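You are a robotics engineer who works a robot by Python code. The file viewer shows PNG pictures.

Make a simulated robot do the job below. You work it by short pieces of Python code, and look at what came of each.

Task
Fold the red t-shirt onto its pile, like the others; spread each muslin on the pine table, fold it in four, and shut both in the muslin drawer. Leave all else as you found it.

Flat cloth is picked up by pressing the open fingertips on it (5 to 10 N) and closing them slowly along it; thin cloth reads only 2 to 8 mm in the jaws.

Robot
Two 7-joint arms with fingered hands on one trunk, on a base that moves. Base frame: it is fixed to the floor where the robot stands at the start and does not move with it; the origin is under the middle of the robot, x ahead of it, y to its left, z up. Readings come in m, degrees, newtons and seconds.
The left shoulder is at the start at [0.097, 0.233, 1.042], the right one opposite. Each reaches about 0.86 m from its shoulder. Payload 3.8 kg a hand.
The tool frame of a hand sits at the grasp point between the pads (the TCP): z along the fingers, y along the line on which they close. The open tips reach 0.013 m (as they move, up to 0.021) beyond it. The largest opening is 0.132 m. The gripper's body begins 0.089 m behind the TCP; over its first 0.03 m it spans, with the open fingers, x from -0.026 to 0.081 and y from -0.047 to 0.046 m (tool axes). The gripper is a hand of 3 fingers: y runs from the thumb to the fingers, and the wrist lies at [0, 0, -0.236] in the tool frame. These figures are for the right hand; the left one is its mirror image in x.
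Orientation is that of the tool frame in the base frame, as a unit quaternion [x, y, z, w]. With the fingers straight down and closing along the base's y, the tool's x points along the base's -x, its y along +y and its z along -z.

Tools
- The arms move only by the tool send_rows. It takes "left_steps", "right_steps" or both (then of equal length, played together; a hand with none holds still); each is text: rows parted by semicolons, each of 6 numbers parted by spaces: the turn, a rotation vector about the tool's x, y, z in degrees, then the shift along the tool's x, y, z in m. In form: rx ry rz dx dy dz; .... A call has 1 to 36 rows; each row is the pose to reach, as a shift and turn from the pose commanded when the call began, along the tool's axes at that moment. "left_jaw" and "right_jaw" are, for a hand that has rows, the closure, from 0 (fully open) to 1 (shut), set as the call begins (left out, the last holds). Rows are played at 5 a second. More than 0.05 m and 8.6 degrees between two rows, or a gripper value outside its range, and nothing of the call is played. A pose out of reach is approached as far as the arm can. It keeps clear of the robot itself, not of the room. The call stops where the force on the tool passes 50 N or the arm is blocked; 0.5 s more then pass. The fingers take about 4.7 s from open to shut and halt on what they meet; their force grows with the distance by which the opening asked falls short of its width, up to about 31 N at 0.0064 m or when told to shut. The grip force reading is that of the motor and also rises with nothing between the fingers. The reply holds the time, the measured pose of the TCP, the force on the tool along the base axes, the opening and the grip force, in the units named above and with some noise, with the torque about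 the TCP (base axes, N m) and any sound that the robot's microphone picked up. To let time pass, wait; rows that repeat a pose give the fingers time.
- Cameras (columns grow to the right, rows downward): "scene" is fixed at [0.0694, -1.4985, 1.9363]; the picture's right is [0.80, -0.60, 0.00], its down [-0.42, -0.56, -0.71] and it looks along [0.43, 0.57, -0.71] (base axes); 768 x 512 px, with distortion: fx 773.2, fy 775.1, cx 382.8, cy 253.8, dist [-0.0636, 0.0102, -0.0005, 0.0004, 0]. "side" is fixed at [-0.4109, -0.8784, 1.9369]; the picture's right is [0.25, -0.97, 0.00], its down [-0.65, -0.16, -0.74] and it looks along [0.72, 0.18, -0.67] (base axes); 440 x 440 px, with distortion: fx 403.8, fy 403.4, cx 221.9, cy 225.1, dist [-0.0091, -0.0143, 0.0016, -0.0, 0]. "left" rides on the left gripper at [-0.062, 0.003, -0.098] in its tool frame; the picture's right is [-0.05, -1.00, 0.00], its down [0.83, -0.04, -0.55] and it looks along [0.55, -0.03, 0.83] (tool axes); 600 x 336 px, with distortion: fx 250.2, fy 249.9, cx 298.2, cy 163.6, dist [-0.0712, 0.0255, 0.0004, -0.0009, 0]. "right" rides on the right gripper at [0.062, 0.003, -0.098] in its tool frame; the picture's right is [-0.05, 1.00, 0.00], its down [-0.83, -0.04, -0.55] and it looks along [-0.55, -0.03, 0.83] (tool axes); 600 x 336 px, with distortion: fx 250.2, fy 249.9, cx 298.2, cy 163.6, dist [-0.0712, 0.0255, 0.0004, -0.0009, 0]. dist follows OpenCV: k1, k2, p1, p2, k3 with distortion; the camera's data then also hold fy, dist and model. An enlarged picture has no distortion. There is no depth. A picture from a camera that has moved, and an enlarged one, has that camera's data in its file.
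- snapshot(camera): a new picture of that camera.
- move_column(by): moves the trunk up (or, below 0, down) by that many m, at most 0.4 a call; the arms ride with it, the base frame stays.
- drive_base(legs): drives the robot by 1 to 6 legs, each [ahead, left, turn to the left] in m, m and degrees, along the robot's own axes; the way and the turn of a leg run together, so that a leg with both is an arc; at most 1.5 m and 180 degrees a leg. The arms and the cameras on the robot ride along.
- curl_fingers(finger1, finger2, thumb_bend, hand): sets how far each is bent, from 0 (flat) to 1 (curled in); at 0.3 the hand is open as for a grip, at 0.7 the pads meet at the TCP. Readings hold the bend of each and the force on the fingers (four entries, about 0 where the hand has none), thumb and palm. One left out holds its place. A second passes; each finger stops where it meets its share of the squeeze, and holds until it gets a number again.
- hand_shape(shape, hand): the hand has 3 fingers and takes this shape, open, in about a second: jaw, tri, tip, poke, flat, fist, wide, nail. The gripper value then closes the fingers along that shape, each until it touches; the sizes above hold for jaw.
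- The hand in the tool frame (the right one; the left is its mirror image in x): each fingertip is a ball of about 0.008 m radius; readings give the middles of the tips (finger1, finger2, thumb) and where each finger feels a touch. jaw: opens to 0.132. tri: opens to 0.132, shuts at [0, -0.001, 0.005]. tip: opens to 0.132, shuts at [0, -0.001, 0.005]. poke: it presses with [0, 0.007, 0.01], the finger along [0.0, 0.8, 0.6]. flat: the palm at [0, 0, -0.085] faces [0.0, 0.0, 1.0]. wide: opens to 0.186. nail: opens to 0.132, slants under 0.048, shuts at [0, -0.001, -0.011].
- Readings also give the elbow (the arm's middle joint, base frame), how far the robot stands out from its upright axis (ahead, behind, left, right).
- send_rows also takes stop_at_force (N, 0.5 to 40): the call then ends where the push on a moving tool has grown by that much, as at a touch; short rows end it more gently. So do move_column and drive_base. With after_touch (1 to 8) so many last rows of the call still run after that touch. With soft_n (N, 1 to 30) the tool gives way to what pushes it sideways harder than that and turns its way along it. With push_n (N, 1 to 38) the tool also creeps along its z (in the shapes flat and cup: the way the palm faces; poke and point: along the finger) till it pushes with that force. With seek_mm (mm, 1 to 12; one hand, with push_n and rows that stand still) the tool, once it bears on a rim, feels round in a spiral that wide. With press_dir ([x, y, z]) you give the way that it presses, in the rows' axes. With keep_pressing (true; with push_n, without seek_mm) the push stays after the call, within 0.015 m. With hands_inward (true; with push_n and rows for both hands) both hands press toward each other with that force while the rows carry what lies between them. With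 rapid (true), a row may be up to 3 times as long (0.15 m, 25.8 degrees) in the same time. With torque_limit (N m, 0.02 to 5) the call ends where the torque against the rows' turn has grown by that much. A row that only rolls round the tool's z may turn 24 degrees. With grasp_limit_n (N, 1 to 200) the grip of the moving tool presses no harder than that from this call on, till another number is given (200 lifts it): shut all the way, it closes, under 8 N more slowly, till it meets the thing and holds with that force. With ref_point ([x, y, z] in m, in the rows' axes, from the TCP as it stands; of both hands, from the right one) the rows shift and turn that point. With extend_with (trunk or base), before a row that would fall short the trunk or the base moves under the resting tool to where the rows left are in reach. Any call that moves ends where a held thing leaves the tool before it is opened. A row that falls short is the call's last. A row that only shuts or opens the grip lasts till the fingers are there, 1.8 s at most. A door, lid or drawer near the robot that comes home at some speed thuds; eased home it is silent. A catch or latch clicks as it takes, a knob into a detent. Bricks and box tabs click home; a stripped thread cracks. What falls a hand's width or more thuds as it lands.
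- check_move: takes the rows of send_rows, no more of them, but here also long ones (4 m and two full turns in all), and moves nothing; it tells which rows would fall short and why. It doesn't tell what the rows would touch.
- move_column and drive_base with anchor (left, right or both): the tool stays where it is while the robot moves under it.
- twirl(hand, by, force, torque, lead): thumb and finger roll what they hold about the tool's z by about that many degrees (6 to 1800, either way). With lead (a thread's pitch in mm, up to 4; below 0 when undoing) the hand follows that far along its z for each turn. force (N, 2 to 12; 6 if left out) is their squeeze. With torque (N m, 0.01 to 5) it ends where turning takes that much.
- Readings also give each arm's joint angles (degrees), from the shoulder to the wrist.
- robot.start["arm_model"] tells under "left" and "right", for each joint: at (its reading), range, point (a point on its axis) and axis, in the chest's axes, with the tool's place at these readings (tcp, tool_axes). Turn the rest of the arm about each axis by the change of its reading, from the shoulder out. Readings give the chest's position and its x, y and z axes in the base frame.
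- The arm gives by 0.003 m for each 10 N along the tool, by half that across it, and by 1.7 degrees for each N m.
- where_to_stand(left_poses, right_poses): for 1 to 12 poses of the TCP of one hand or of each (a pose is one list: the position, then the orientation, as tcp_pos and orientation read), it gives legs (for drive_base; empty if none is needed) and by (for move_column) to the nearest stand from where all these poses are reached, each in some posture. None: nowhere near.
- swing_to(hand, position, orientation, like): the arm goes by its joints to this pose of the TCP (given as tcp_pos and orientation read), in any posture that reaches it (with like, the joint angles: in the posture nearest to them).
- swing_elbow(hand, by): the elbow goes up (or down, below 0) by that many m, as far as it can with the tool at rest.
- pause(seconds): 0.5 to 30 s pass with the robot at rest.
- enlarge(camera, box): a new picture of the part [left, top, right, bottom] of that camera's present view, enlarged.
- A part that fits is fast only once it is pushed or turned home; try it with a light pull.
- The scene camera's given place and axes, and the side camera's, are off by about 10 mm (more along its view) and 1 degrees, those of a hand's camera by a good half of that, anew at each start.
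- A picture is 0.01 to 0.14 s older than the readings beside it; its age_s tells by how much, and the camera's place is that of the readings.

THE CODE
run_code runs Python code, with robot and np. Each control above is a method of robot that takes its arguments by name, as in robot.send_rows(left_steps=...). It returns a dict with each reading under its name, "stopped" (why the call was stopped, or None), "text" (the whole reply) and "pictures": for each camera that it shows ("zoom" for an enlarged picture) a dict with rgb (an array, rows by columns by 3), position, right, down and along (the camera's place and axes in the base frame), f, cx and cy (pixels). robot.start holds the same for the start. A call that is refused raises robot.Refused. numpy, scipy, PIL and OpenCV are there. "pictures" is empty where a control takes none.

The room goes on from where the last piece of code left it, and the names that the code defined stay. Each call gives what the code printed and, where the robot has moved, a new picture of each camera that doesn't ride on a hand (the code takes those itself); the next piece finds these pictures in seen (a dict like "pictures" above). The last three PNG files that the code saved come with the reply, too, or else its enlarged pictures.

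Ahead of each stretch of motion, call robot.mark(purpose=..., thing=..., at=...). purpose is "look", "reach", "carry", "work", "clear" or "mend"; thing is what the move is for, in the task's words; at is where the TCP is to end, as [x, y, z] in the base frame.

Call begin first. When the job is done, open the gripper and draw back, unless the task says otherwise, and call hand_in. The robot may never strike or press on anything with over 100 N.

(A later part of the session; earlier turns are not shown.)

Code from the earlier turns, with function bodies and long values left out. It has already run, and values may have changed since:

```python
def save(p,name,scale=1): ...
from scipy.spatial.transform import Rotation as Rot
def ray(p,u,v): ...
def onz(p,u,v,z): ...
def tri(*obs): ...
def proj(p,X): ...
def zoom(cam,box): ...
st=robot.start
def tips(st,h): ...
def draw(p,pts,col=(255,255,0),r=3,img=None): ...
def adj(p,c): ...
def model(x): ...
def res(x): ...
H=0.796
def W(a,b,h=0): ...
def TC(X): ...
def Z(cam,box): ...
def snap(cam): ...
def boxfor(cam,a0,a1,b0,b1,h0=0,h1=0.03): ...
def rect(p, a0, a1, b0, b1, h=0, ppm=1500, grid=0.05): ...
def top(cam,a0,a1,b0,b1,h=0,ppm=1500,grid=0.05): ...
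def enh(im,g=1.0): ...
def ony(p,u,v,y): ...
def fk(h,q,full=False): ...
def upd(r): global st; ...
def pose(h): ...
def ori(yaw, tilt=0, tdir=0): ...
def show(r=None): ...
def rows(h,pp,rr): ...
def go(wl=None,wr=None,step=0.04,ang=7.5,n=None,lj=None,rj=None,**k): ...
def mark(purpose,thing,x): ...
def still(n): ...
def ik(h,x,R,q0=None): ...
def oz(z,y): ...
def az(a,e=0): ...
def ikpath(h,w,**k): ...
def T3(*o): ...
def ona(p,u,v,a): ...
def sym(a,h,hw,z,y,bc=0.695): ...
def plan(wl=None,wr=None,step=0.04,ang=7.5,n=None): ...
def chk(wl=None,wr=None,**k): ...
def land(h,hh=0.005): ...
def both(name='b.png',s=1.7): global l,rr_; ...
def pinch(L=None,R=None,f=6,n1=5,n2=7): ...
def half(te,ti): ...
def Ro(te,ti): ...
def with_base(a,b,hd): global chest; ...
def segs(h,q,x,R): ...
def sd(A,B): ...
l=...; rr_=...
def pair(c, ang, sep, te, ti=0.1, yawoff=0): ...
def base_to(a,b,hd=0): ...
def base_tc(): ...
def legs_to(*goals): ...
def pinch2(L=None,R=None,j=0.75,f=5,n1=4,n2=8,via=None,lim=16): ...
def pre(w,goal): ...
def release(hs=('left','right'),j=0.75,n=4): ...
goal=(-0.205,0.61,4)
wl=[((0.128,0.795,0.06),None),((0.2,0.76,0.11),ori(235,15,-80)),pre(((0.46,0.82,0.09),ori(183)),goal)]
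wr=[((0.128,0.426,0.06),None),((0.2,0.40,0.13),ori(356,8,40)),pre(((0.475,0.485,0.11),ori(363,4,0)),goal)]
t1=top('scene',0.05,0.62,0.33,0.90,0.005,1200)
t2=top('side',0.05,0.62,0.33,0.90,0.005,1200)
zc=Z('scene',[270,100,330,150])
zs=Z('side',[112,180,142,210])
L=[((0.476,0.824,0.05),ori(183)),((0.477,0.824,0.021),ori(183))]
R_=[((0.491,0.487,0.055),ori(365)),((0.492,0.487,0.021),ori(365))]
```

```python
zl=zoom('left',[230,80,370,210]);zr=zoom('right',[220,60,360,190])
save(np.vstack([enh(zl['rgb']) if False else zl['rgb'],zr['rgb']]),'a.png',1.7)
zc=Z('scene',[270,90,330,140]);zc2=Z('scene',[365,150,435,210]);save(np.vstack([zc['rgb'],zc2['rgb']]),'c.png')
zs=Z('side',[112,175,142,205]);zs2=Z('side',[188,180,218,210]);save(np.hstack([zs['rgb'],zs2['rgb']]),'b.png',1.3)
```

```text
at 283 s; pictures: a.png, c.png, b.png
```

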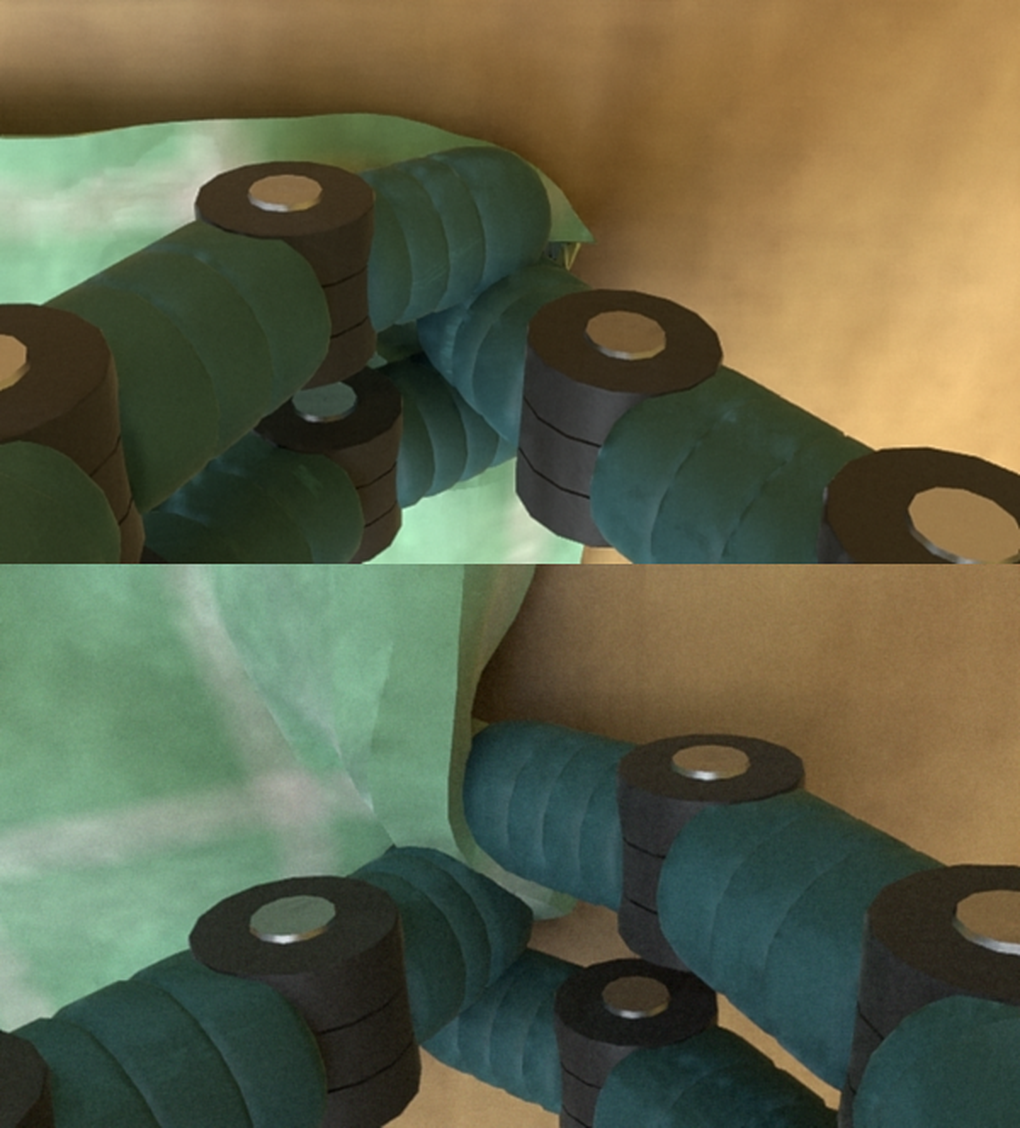

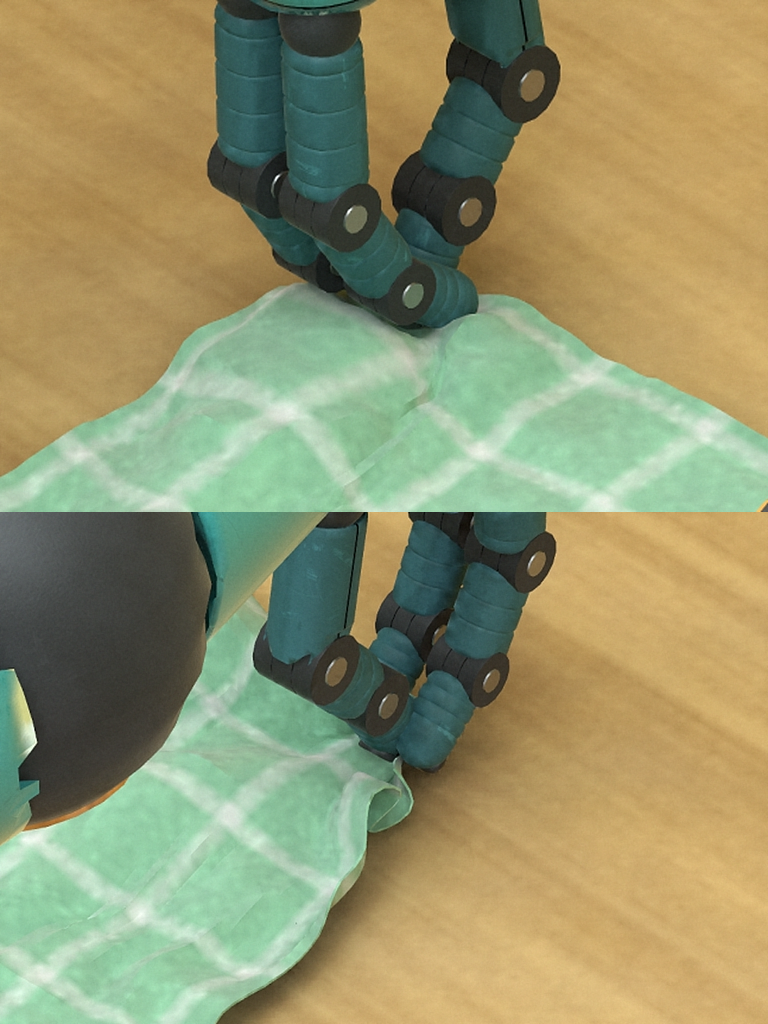

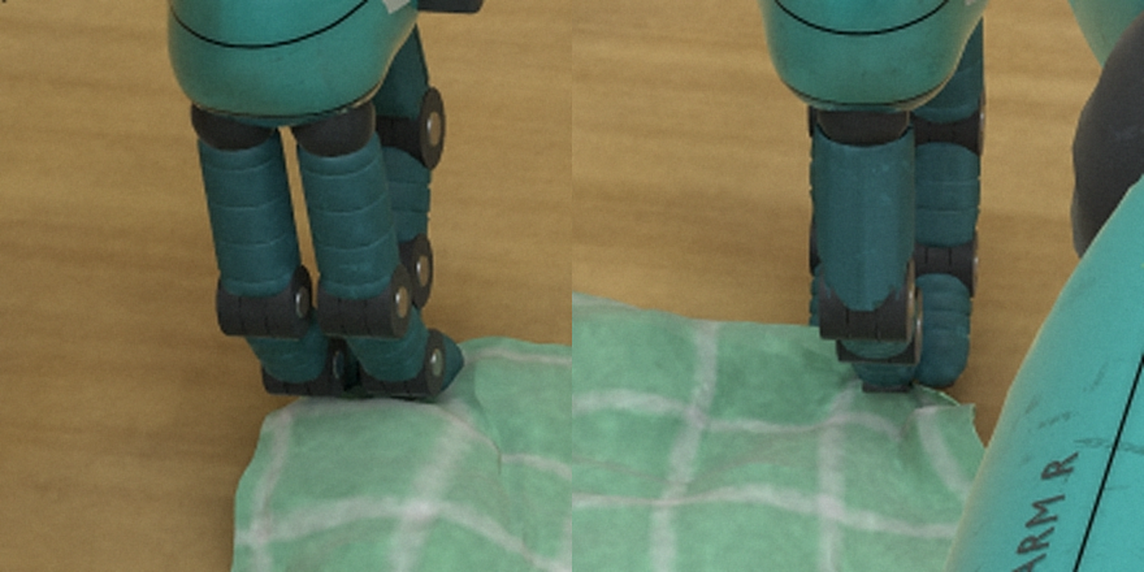

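```python
mark('work','green muslin',(0.47,0.487,0.05))
r=go([((0.468,0.824,0.048),None)],[((0.482,0.487,0.048),None)],step=0.012);show(r)
both()
print(st['left_fingertips'],st['right_fingertips'])
zc=Z('scene',[260,80,440,220]);save(zc,'c.png',1.5)
```

```text
left tc [0.468 0.824 0.046] y [-1.   -0.05  0.  ] z [-0.   -0.01 -1.  ] F [0.0, 0.4, 0.0] gap 0.0 gf 9.9 q [119.1, 42.2, -74.3, 45.9, -87.8, 93.4, 29.2]
right tc [0.482 0.486 0.046] y [1.   0.09 0.  ] z [ 0. -0. -1.] F [0.2, 0.1, 0.0] gap 0.0 gf 17.8 q [125.5, 44.8, -91.6, 50.7, -74.1, 86.5, -149.4]
t 283.8 base [0.2344, -0.3955, 9.8] chest [0.2836, -0.3838, 1.0309]
[[-0.012, 0.0032, 0.005], [0.0129, 0.0029, 0.0036], [0.0002, -0.0028, 0.0037]] [[0.0124, 0.0042, 0.0059], [-0.0125, -0.003, 0.0042], [0.0003, -0.0025, 0.0034]]
at 284 s; pictures: scene, side, b.png, c.png
```

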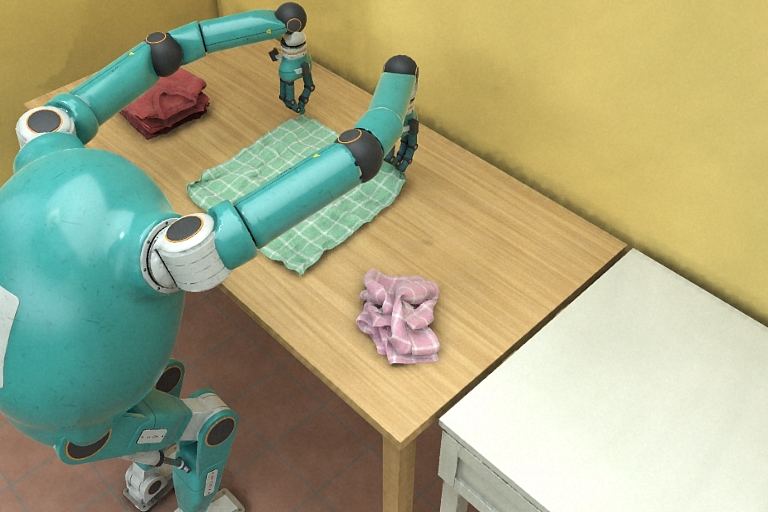

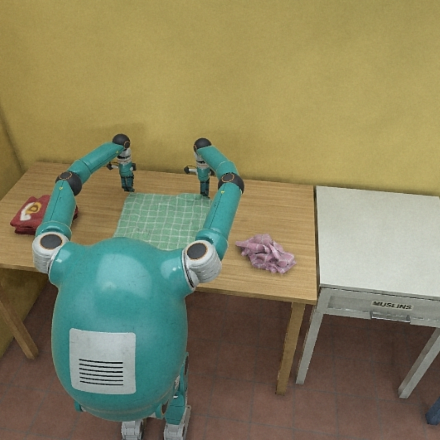

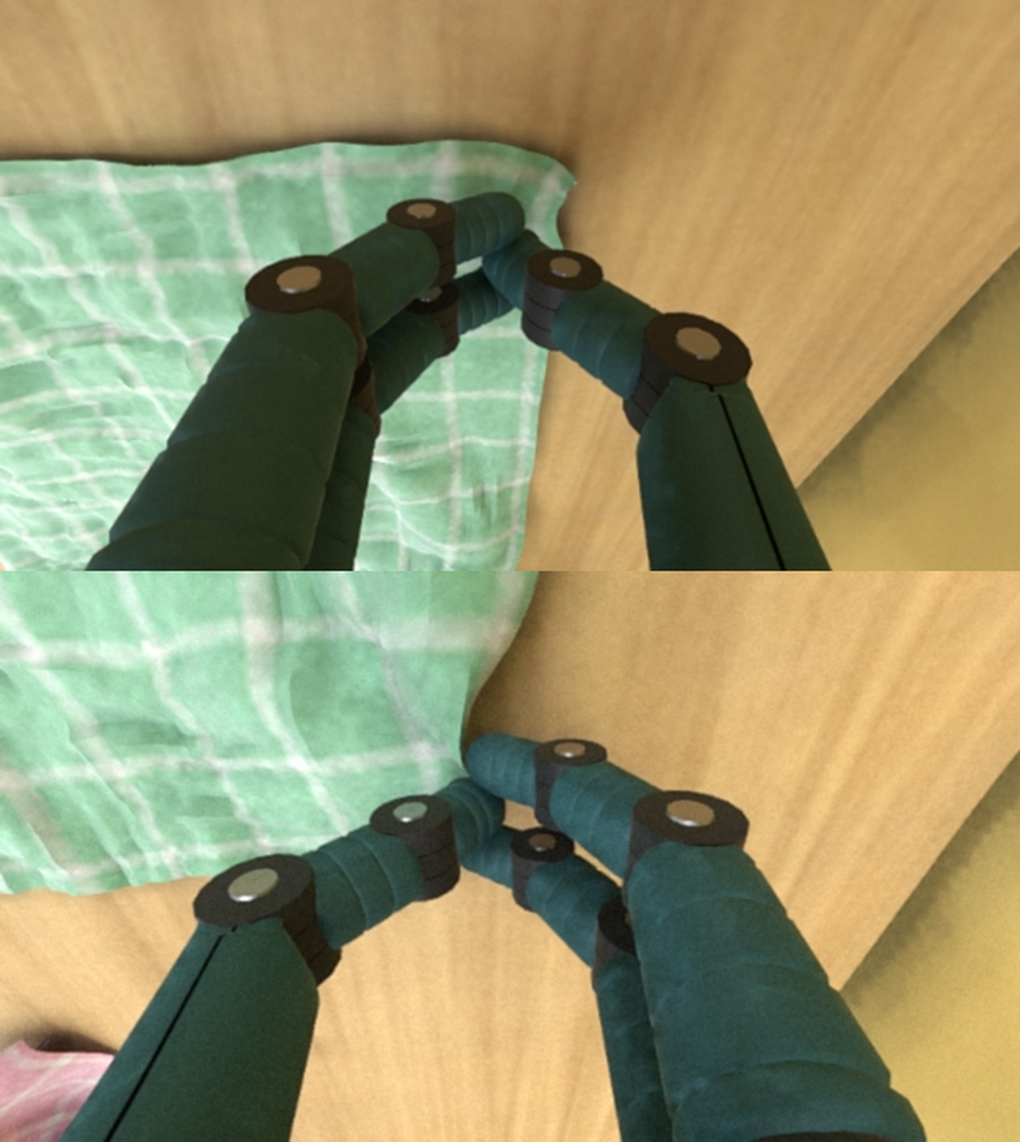

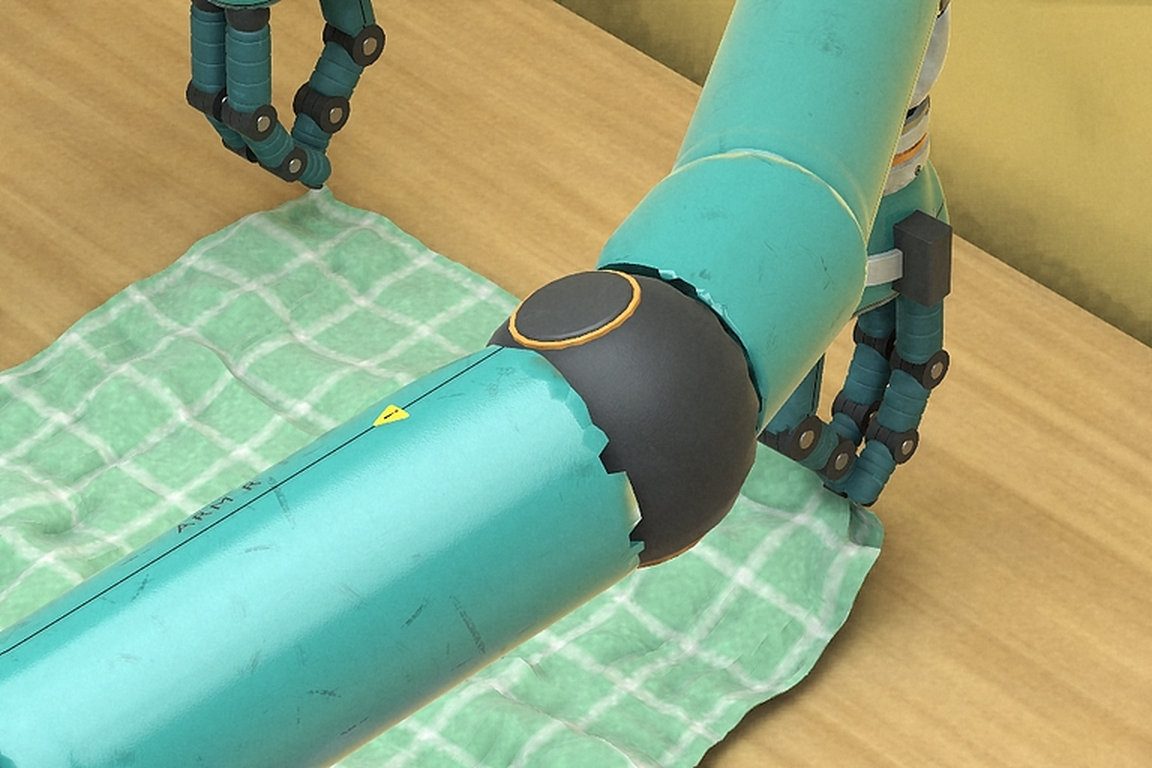

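```python
t1=top('scene',0.36,0.56,0.40,0.90,0.008,2400,0.02);t2=top('side',0.36,0.56,0.40,0.90,0.008,2400,0.02)
save(np.vstack([t1,t2]),'c.png')
save(np.hstack([rect(l,0.40,0.54,0.75,0.89,0.008,3500,0.02),rect(rr_,0.40,0.54,0.42,0.56,0.008,3500,0.02)]),'b.png')
zc2=Z('scene',[375,155,425,205]);zs2=Z('side',[188,185,218,215]);save(np.hstack([zc2['rgb'][:440],zs2['rgb']]),'a.png',1.2)
```

```text
at 284 s; pictures: c.png, b.png, a.png
```

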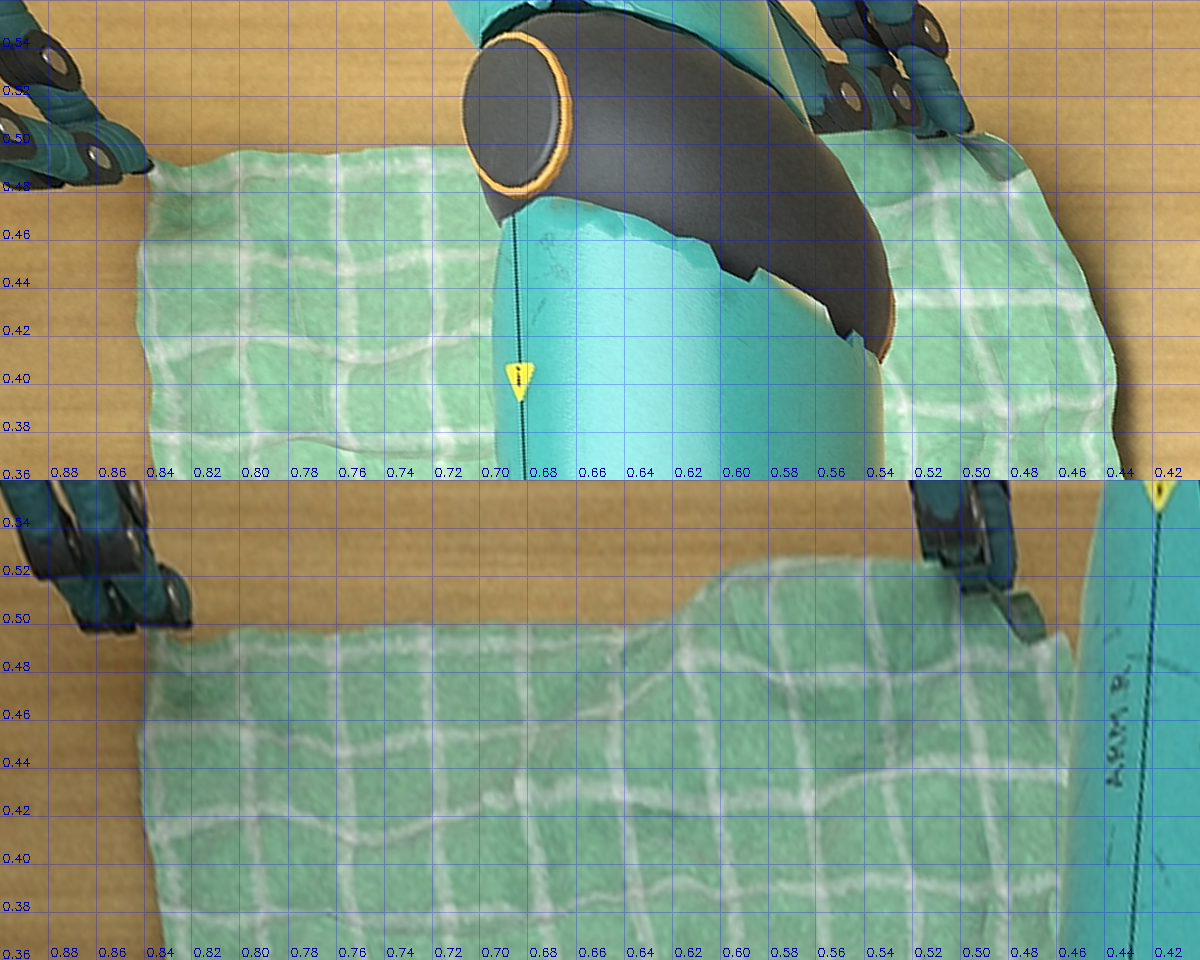

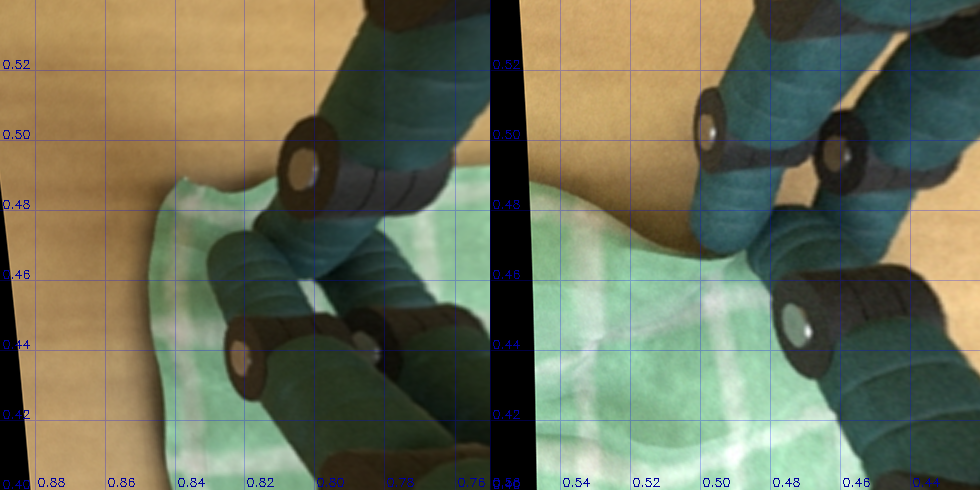

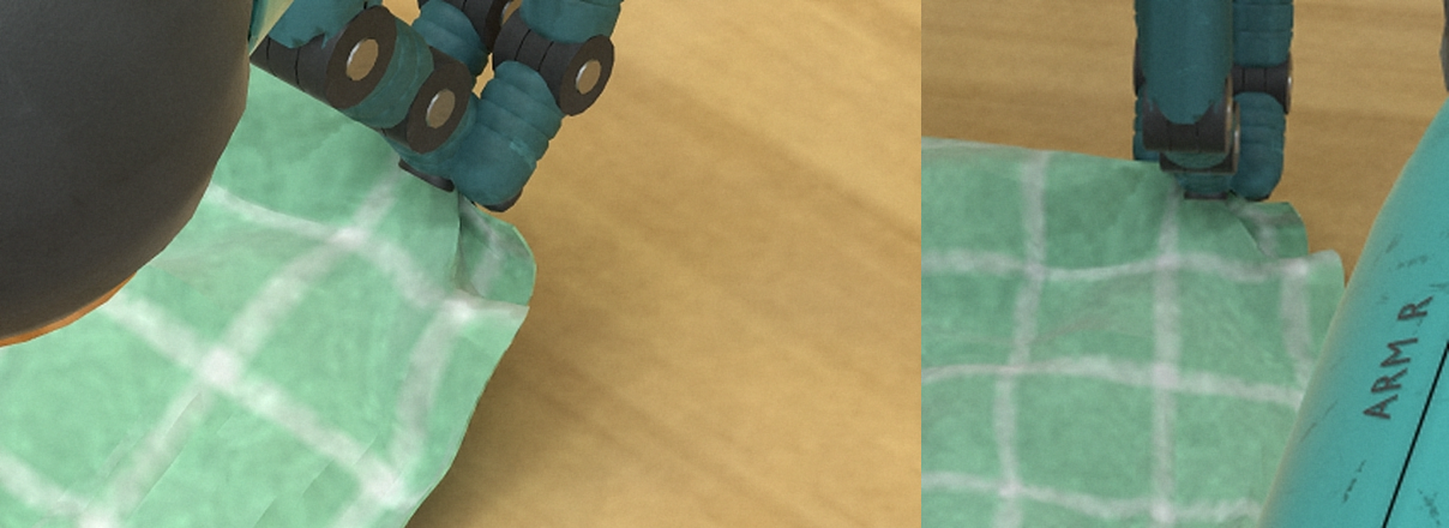

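```python
L=[((0.455,0.820,0.05),ori(183)),((0.450,0.818,0.04),ori(183)),((0.450,0.818,0.021),ori(183))]
mark('mend','green muslin',(0.450,0.818,0.016))
r=go(L,None,n=6,lj=0.66);print(st['left_finger_gap'])
r=upd(robot.send_rows(left_steps=still(5),push_n=7));print(TC(pose('left')[0]).round(3),st['left_wrist_force'],st['left_finger_gap'])
zl=zoom('left',[200,80,400,210])
r=upd(robot.send_rows(left_steps=still(9),left_jaw=1,grasp_limit_n=18));show(r);print(st['left_fingertips'])
zl2=zoom('left',[200,80,400,210]);save(np.vstack([zl['rgb'],zl2['rgb']]),'a.png',1.7)
zc=Z('scene',[265,90,335,150]);save(zc,'c.png')
```

```text
0.0462
[0.45  0.819 0.016] [-0.4, 1.3, 7.1] 0.046
left tc [0.45  0.818 0.015] y [-1.   -0.05 -0.  ] z [ 0.    0.01 -1.  ] F [-0.3, 0.1, 6.2] gap 0.0 gf 17.9 q [115.5, 45.3, -74.7, 56.0, -88.7, 90.5, 35.4]
right tc [0.482 0.487 0.046] y [1.   0.09 0.  ] z [ 0. -0. -1.] F [-0.1, 0.0, -0.1] gap 0.0 gf 18.2 q [125.4, 44.8, -91.6, 50.6, -74.1, 86.5, -149.5]
t 291.8 base [0.2344, -0.3955, 9.8] chest [0.2832, -0.3839, 1.0309]
[[-0.0121, 0.0043, 0.0048], [0.0115, 0.005, 0.005], [-0.0008, -0.0069, 0.003]]
at 292 s; pictures: scene, side, a.png, c.png
```

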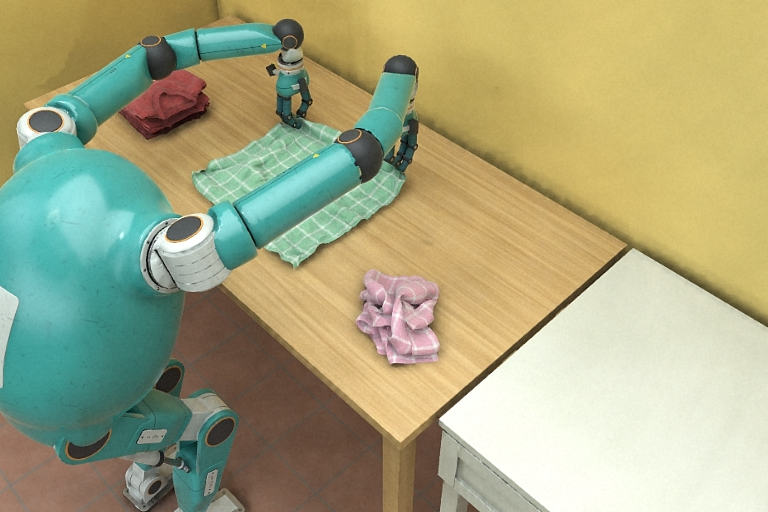

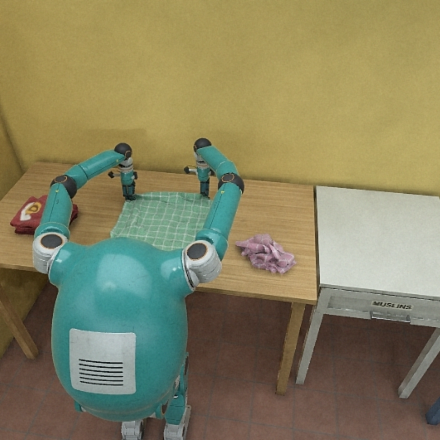

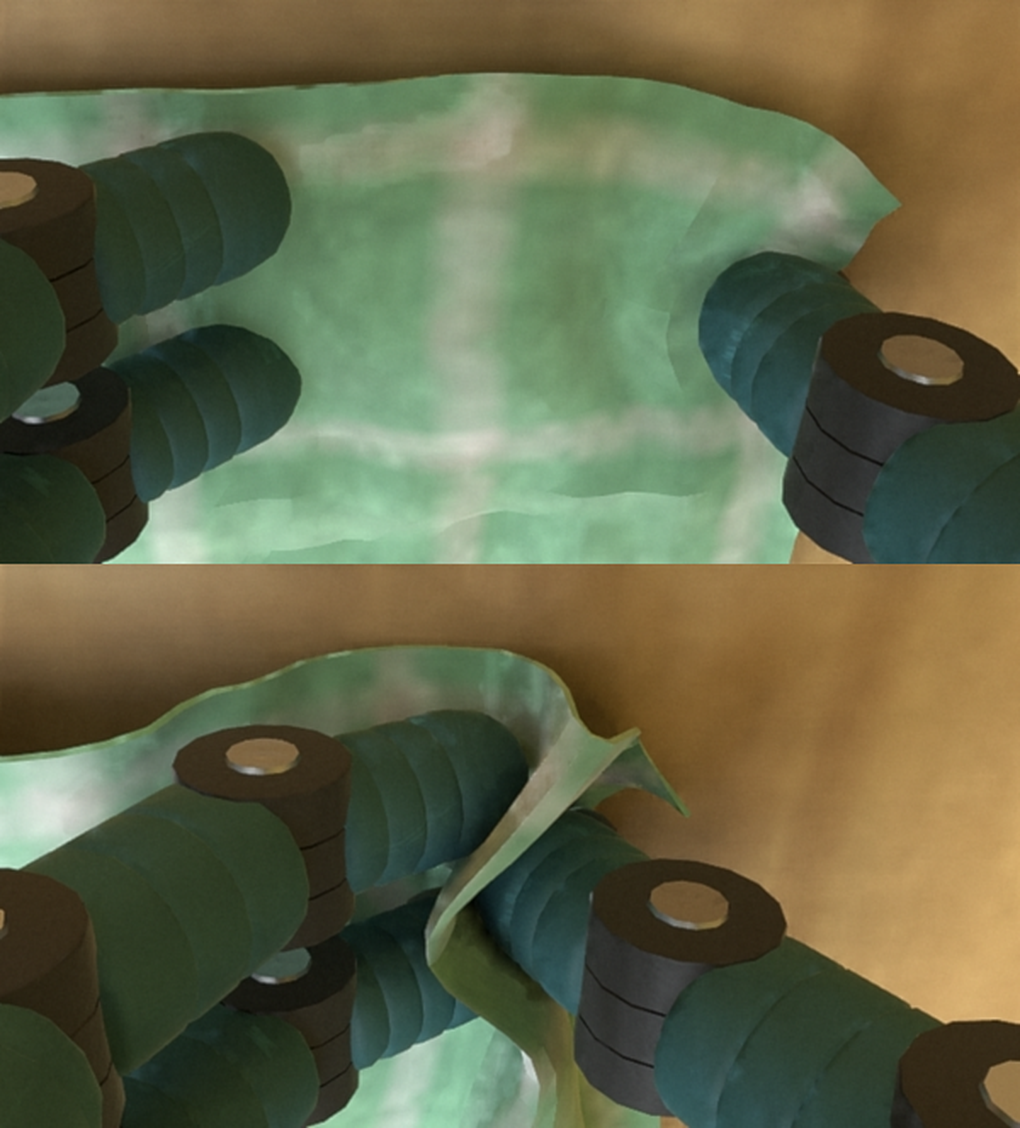

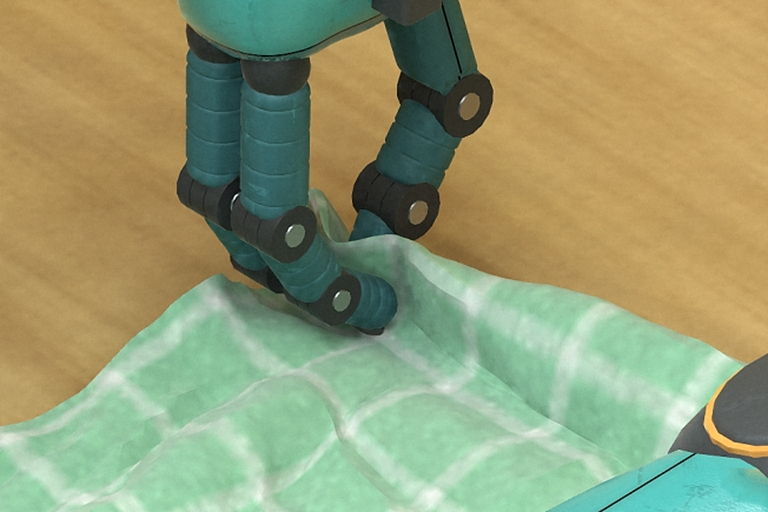

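```python
t1=top('scene',0.05,0.56,0.36,0.90,0.006,1400,0.05);t2=top('side',0.05,0.56,0.36,0.90,0.006,1400,0.05)
save(np.hstack([t1,t2]),'c.png')
```

```text
at 292 s; pictures: c.png
```

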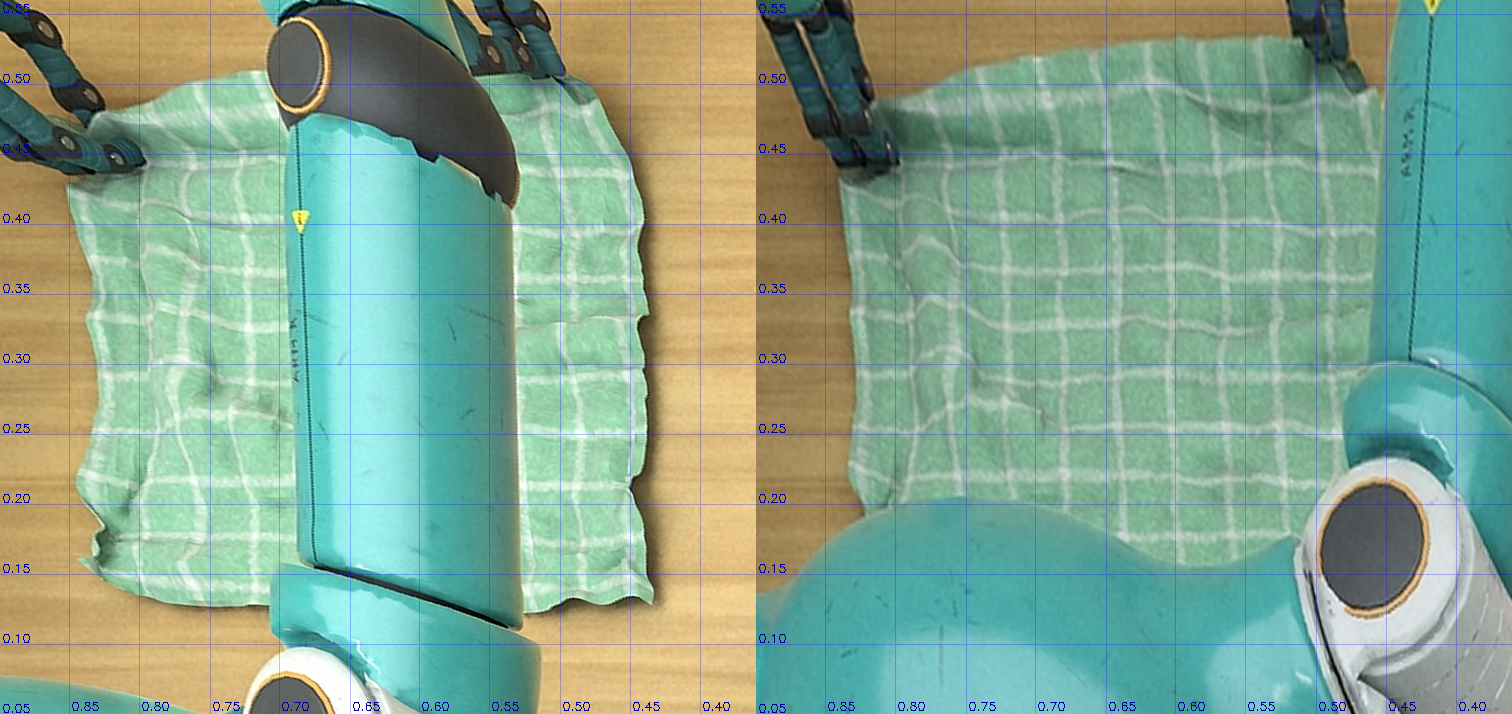

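```python
wl=[((0.44,0.817,0.055),ori(183)),((0.38,0.815,0.105),ori(182,5,0)),((0.30,0.812,0.115),ori(181,12,0)),((0.225,0.81,0.075),ori(180,18,-10))]
wr=[((0.462,0.485,0.078),ori(365)),((0.39,0.48,0.12),ori(363,5,0)),((0.29,0.476,0.13),ori(361,12,0)),((0.20,0.474,0.085),ori(360,18,10))]
if chk(wl,wr):
    mark('work','green muslin',(0.145,0.474,0.028))
    r=go(wl,wr,step=0.02);show(r)
both()
t1=top('scene',0.05,0.56,0.36,0.90,0.006,1400,0.05);t2=top('side',0.05,0.56,0.36,0.90,0.006,1400,0.05)
save(np.hstack([t1,t2]),'c.png')
```

```text
9 rows: every row is in reach
left tc [0.225 0.81  0.073] y [-0.95 -0.01 -0.3 ] z [ 0.3  -0.05 -0.95] F [-0.1, 0.2, 0.3] gap 0.0 gf 18.0 q [112.6, 81.7, -66.7, 136.4, -93.5, 82.4, 79.3]
right tc [0.201 0.474 0.085] y [ 0.95 -0.01  0.3 ] z [ 0.3   0.05 -0.95] F [-0.4, -0.1, -0.1] gap 0.0 gf 18.5 q [96.8, 70.3, -40.8, 143.9, -92.9, 103.6, -83.0]
t 296.6 base [0.2345, -0.3956, 9.8] chest [0.284, -0.3843, 1.0309]
at 297 s; pictures: scene, side, b.png, c.png
```

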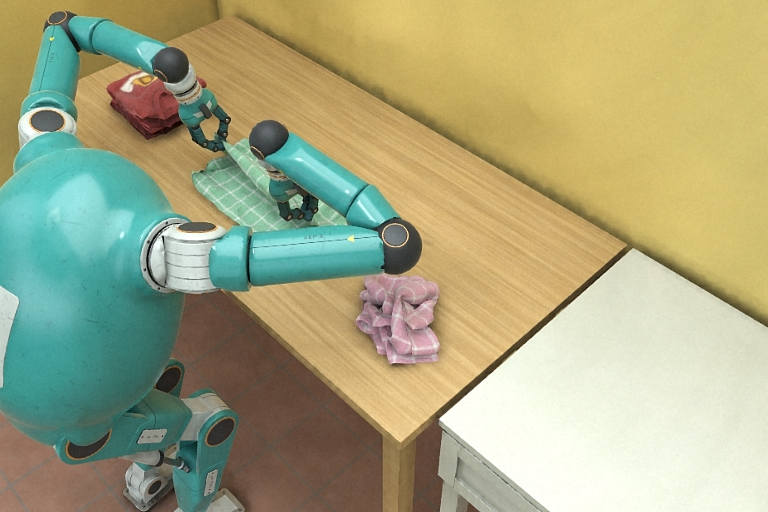

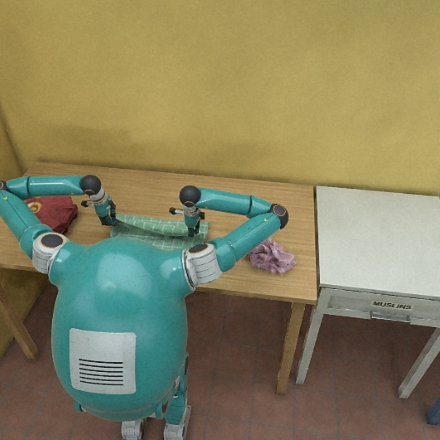

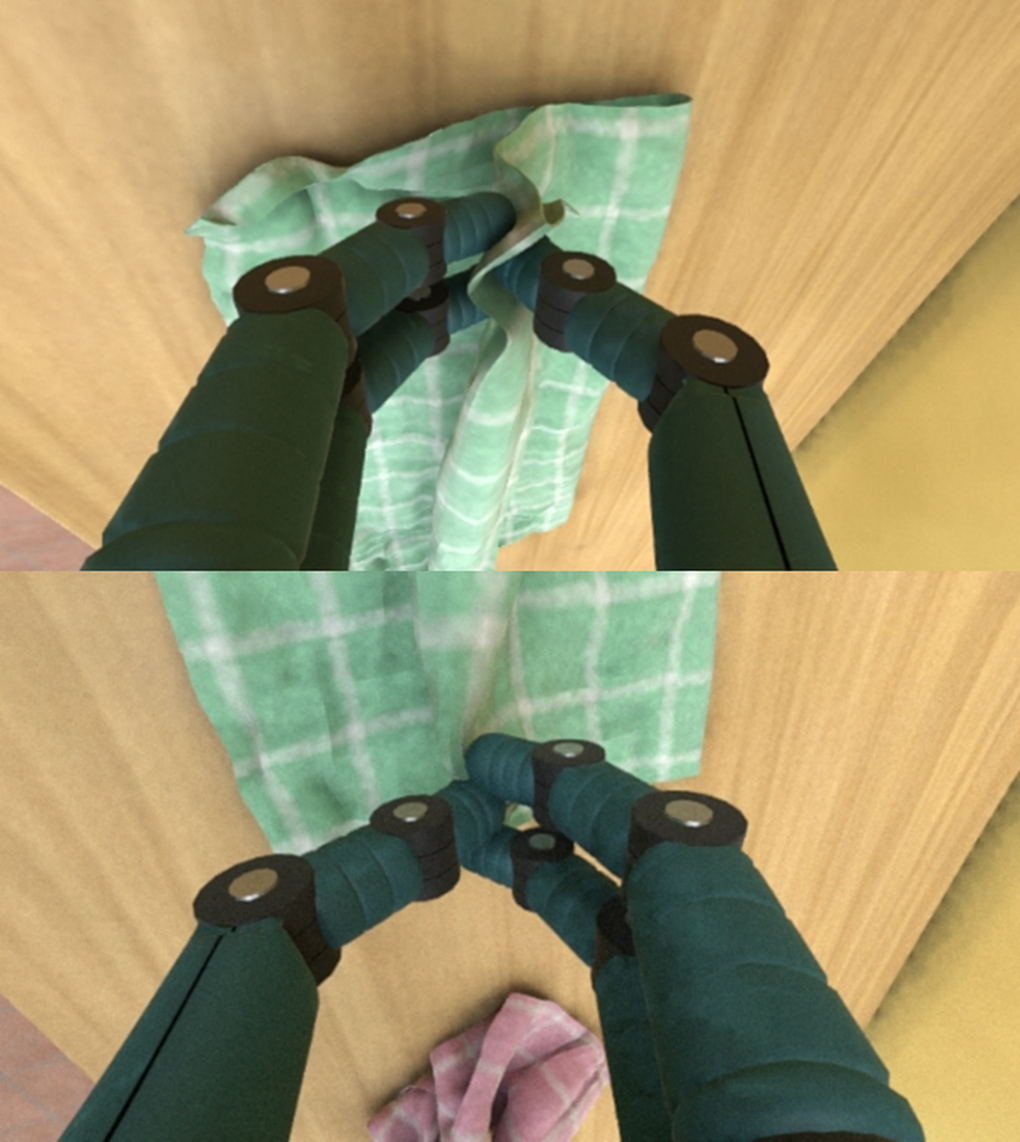

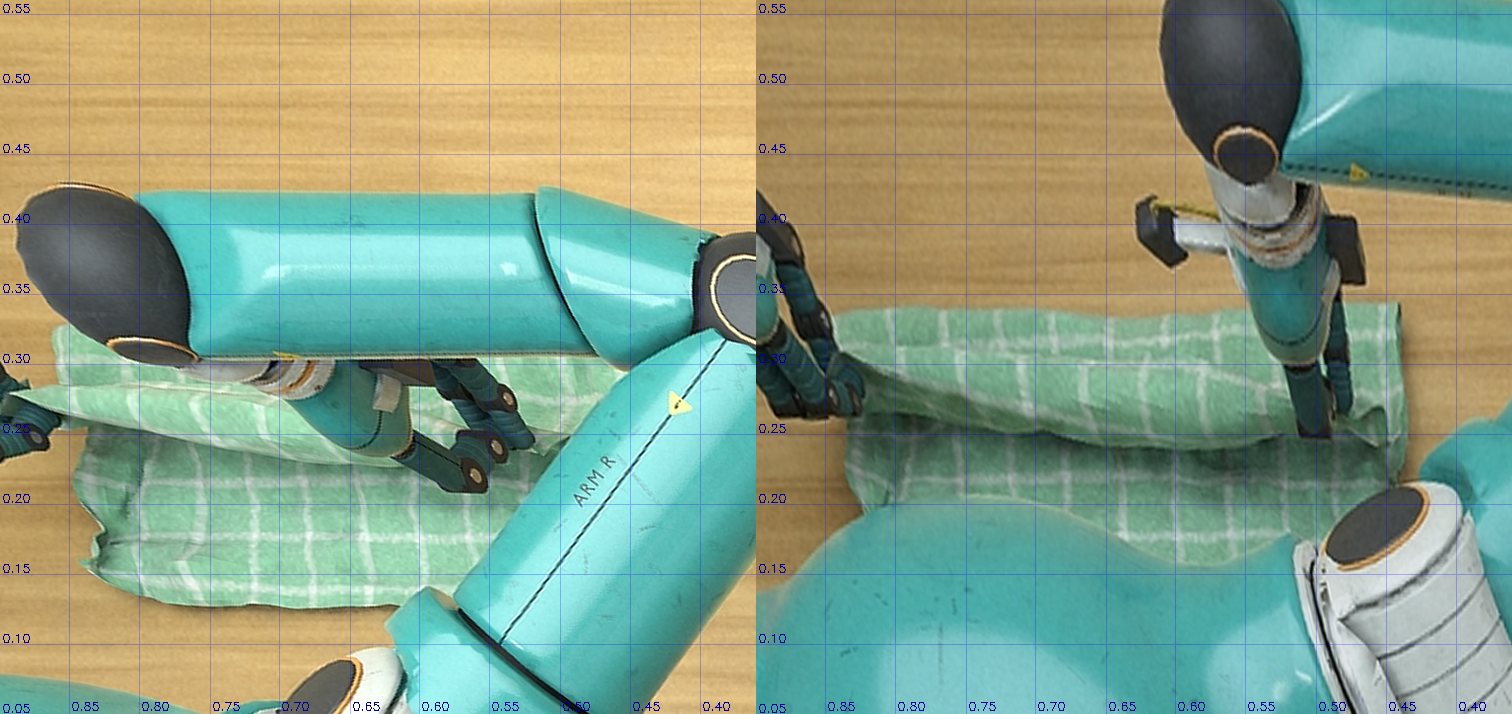

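```python
wl=[((0.195,0.808,0.048),ori(180,18,-25)),((0.178,0.807,0.030),ori(180,18,-30))]
wr=[((0.168,0.474,0.052),ori(360,17,45)),((0.146,0.474,0.030),ori(360,18,60))]
if chk(wl,wr):
    r=go(wl,wr,step=0.015);show(r)
both()
zc=Z('scene',[170,130,350,280]);save(zc,'c.png',1.5)
```

```text
3 rows: right hand would fall short: row 1, 2, 3 (row 1: joint 4, 6 at its end (1 is at the shoulder); short by 0.013 m and 3.0 degrees; the last pose is in reach with the trunk moved by 0.05 m; with extend_with the robot looks for a place from which the rows are in reach)
at 297 s; pictures: scene, side, b.png, c.png
```

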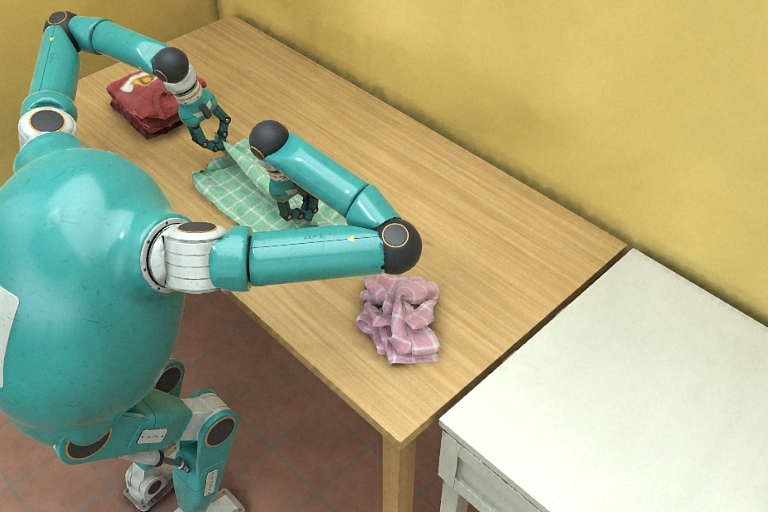

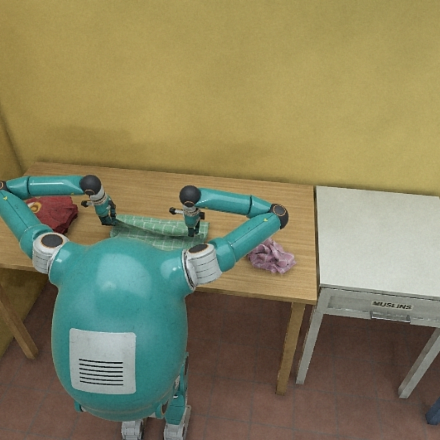

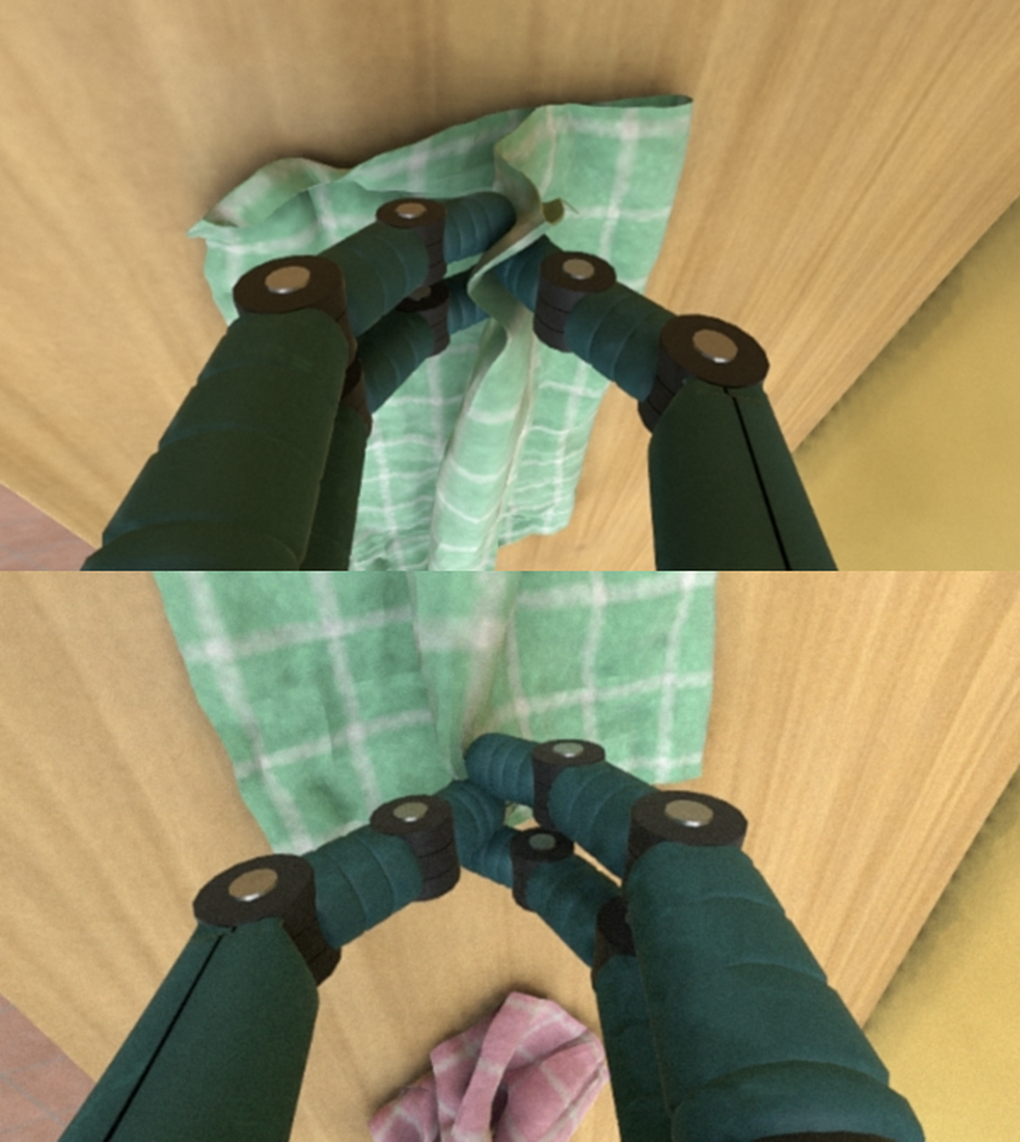

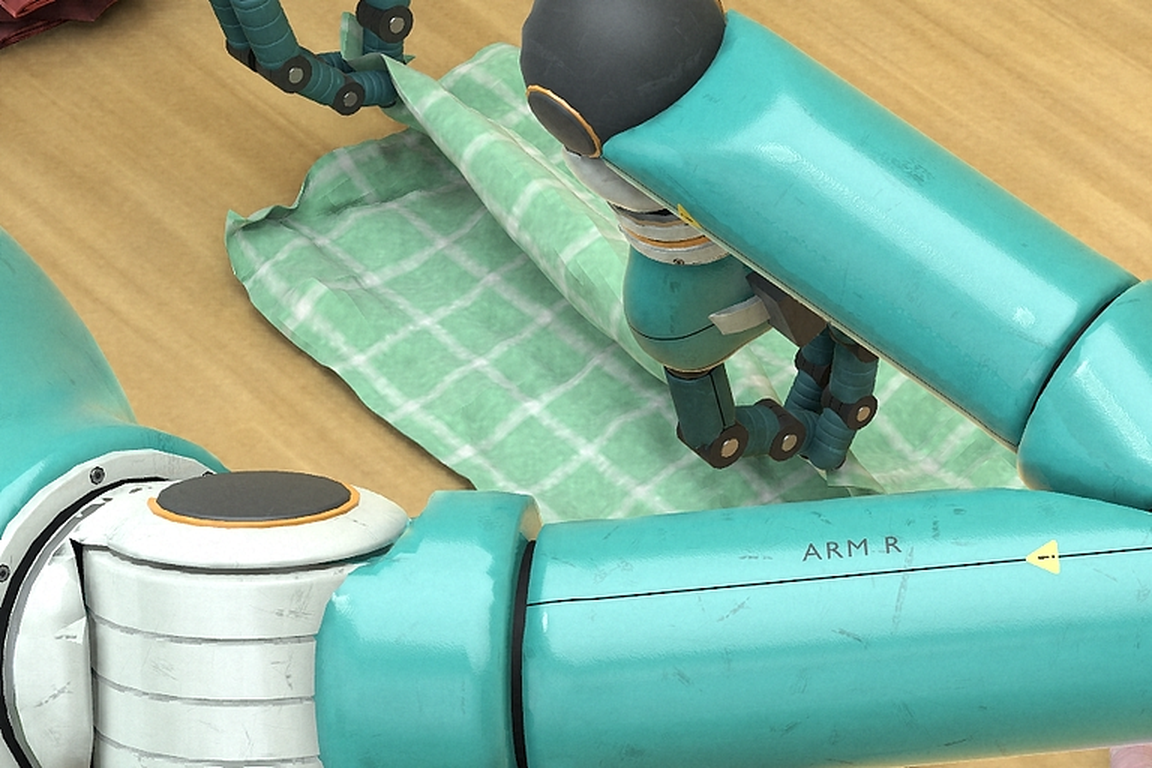

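```python
wl=[((0.195,0.808,0.048),ori(180,16,-25)),((0.178,0.807,0.030),ori(180,15,-30))]
wr=[((0.168,0.474,0.052),ori(360,7,0)),((0.146,0.474,0.030),ori(360,2,-60))]
if chk(wl,wr):
    r=go(wl,wr,step=0.015,ang=4);show(r)
both()
zc=Z('scene',[170,130,350,280]);save(zc,'c.png',1.5)
```

```text
3 rows: every row is in reach
left tc [0.178 0.808 0.029] y [-0.97 -0.01 -0.23] z [ 0.23 -0.13 -0.97] F [-0.1, 0.2, 0.4] gap 0.0 gf 17.7 q [105.4, 85.6, -67.5, 143.8, -95.7, 75.5, 81.8]
right tc [0.146 0.474 0.03 ] y [1.   0.01 0.02] z [ 0.02 -0.03 -1.  ] F [0.0, 0.3, -0.1] gap 0.0 gf 18.5 q [95.3, 66.7, -49.9, 141.8, -85.3, 102.3, -80.2]
t 298.7 base [0.2344, -0.3955, 9.8] chest [0.2836, -0.3838, 1.0307]
at 299 s; pictures: scene, side, b.png, c.png
```

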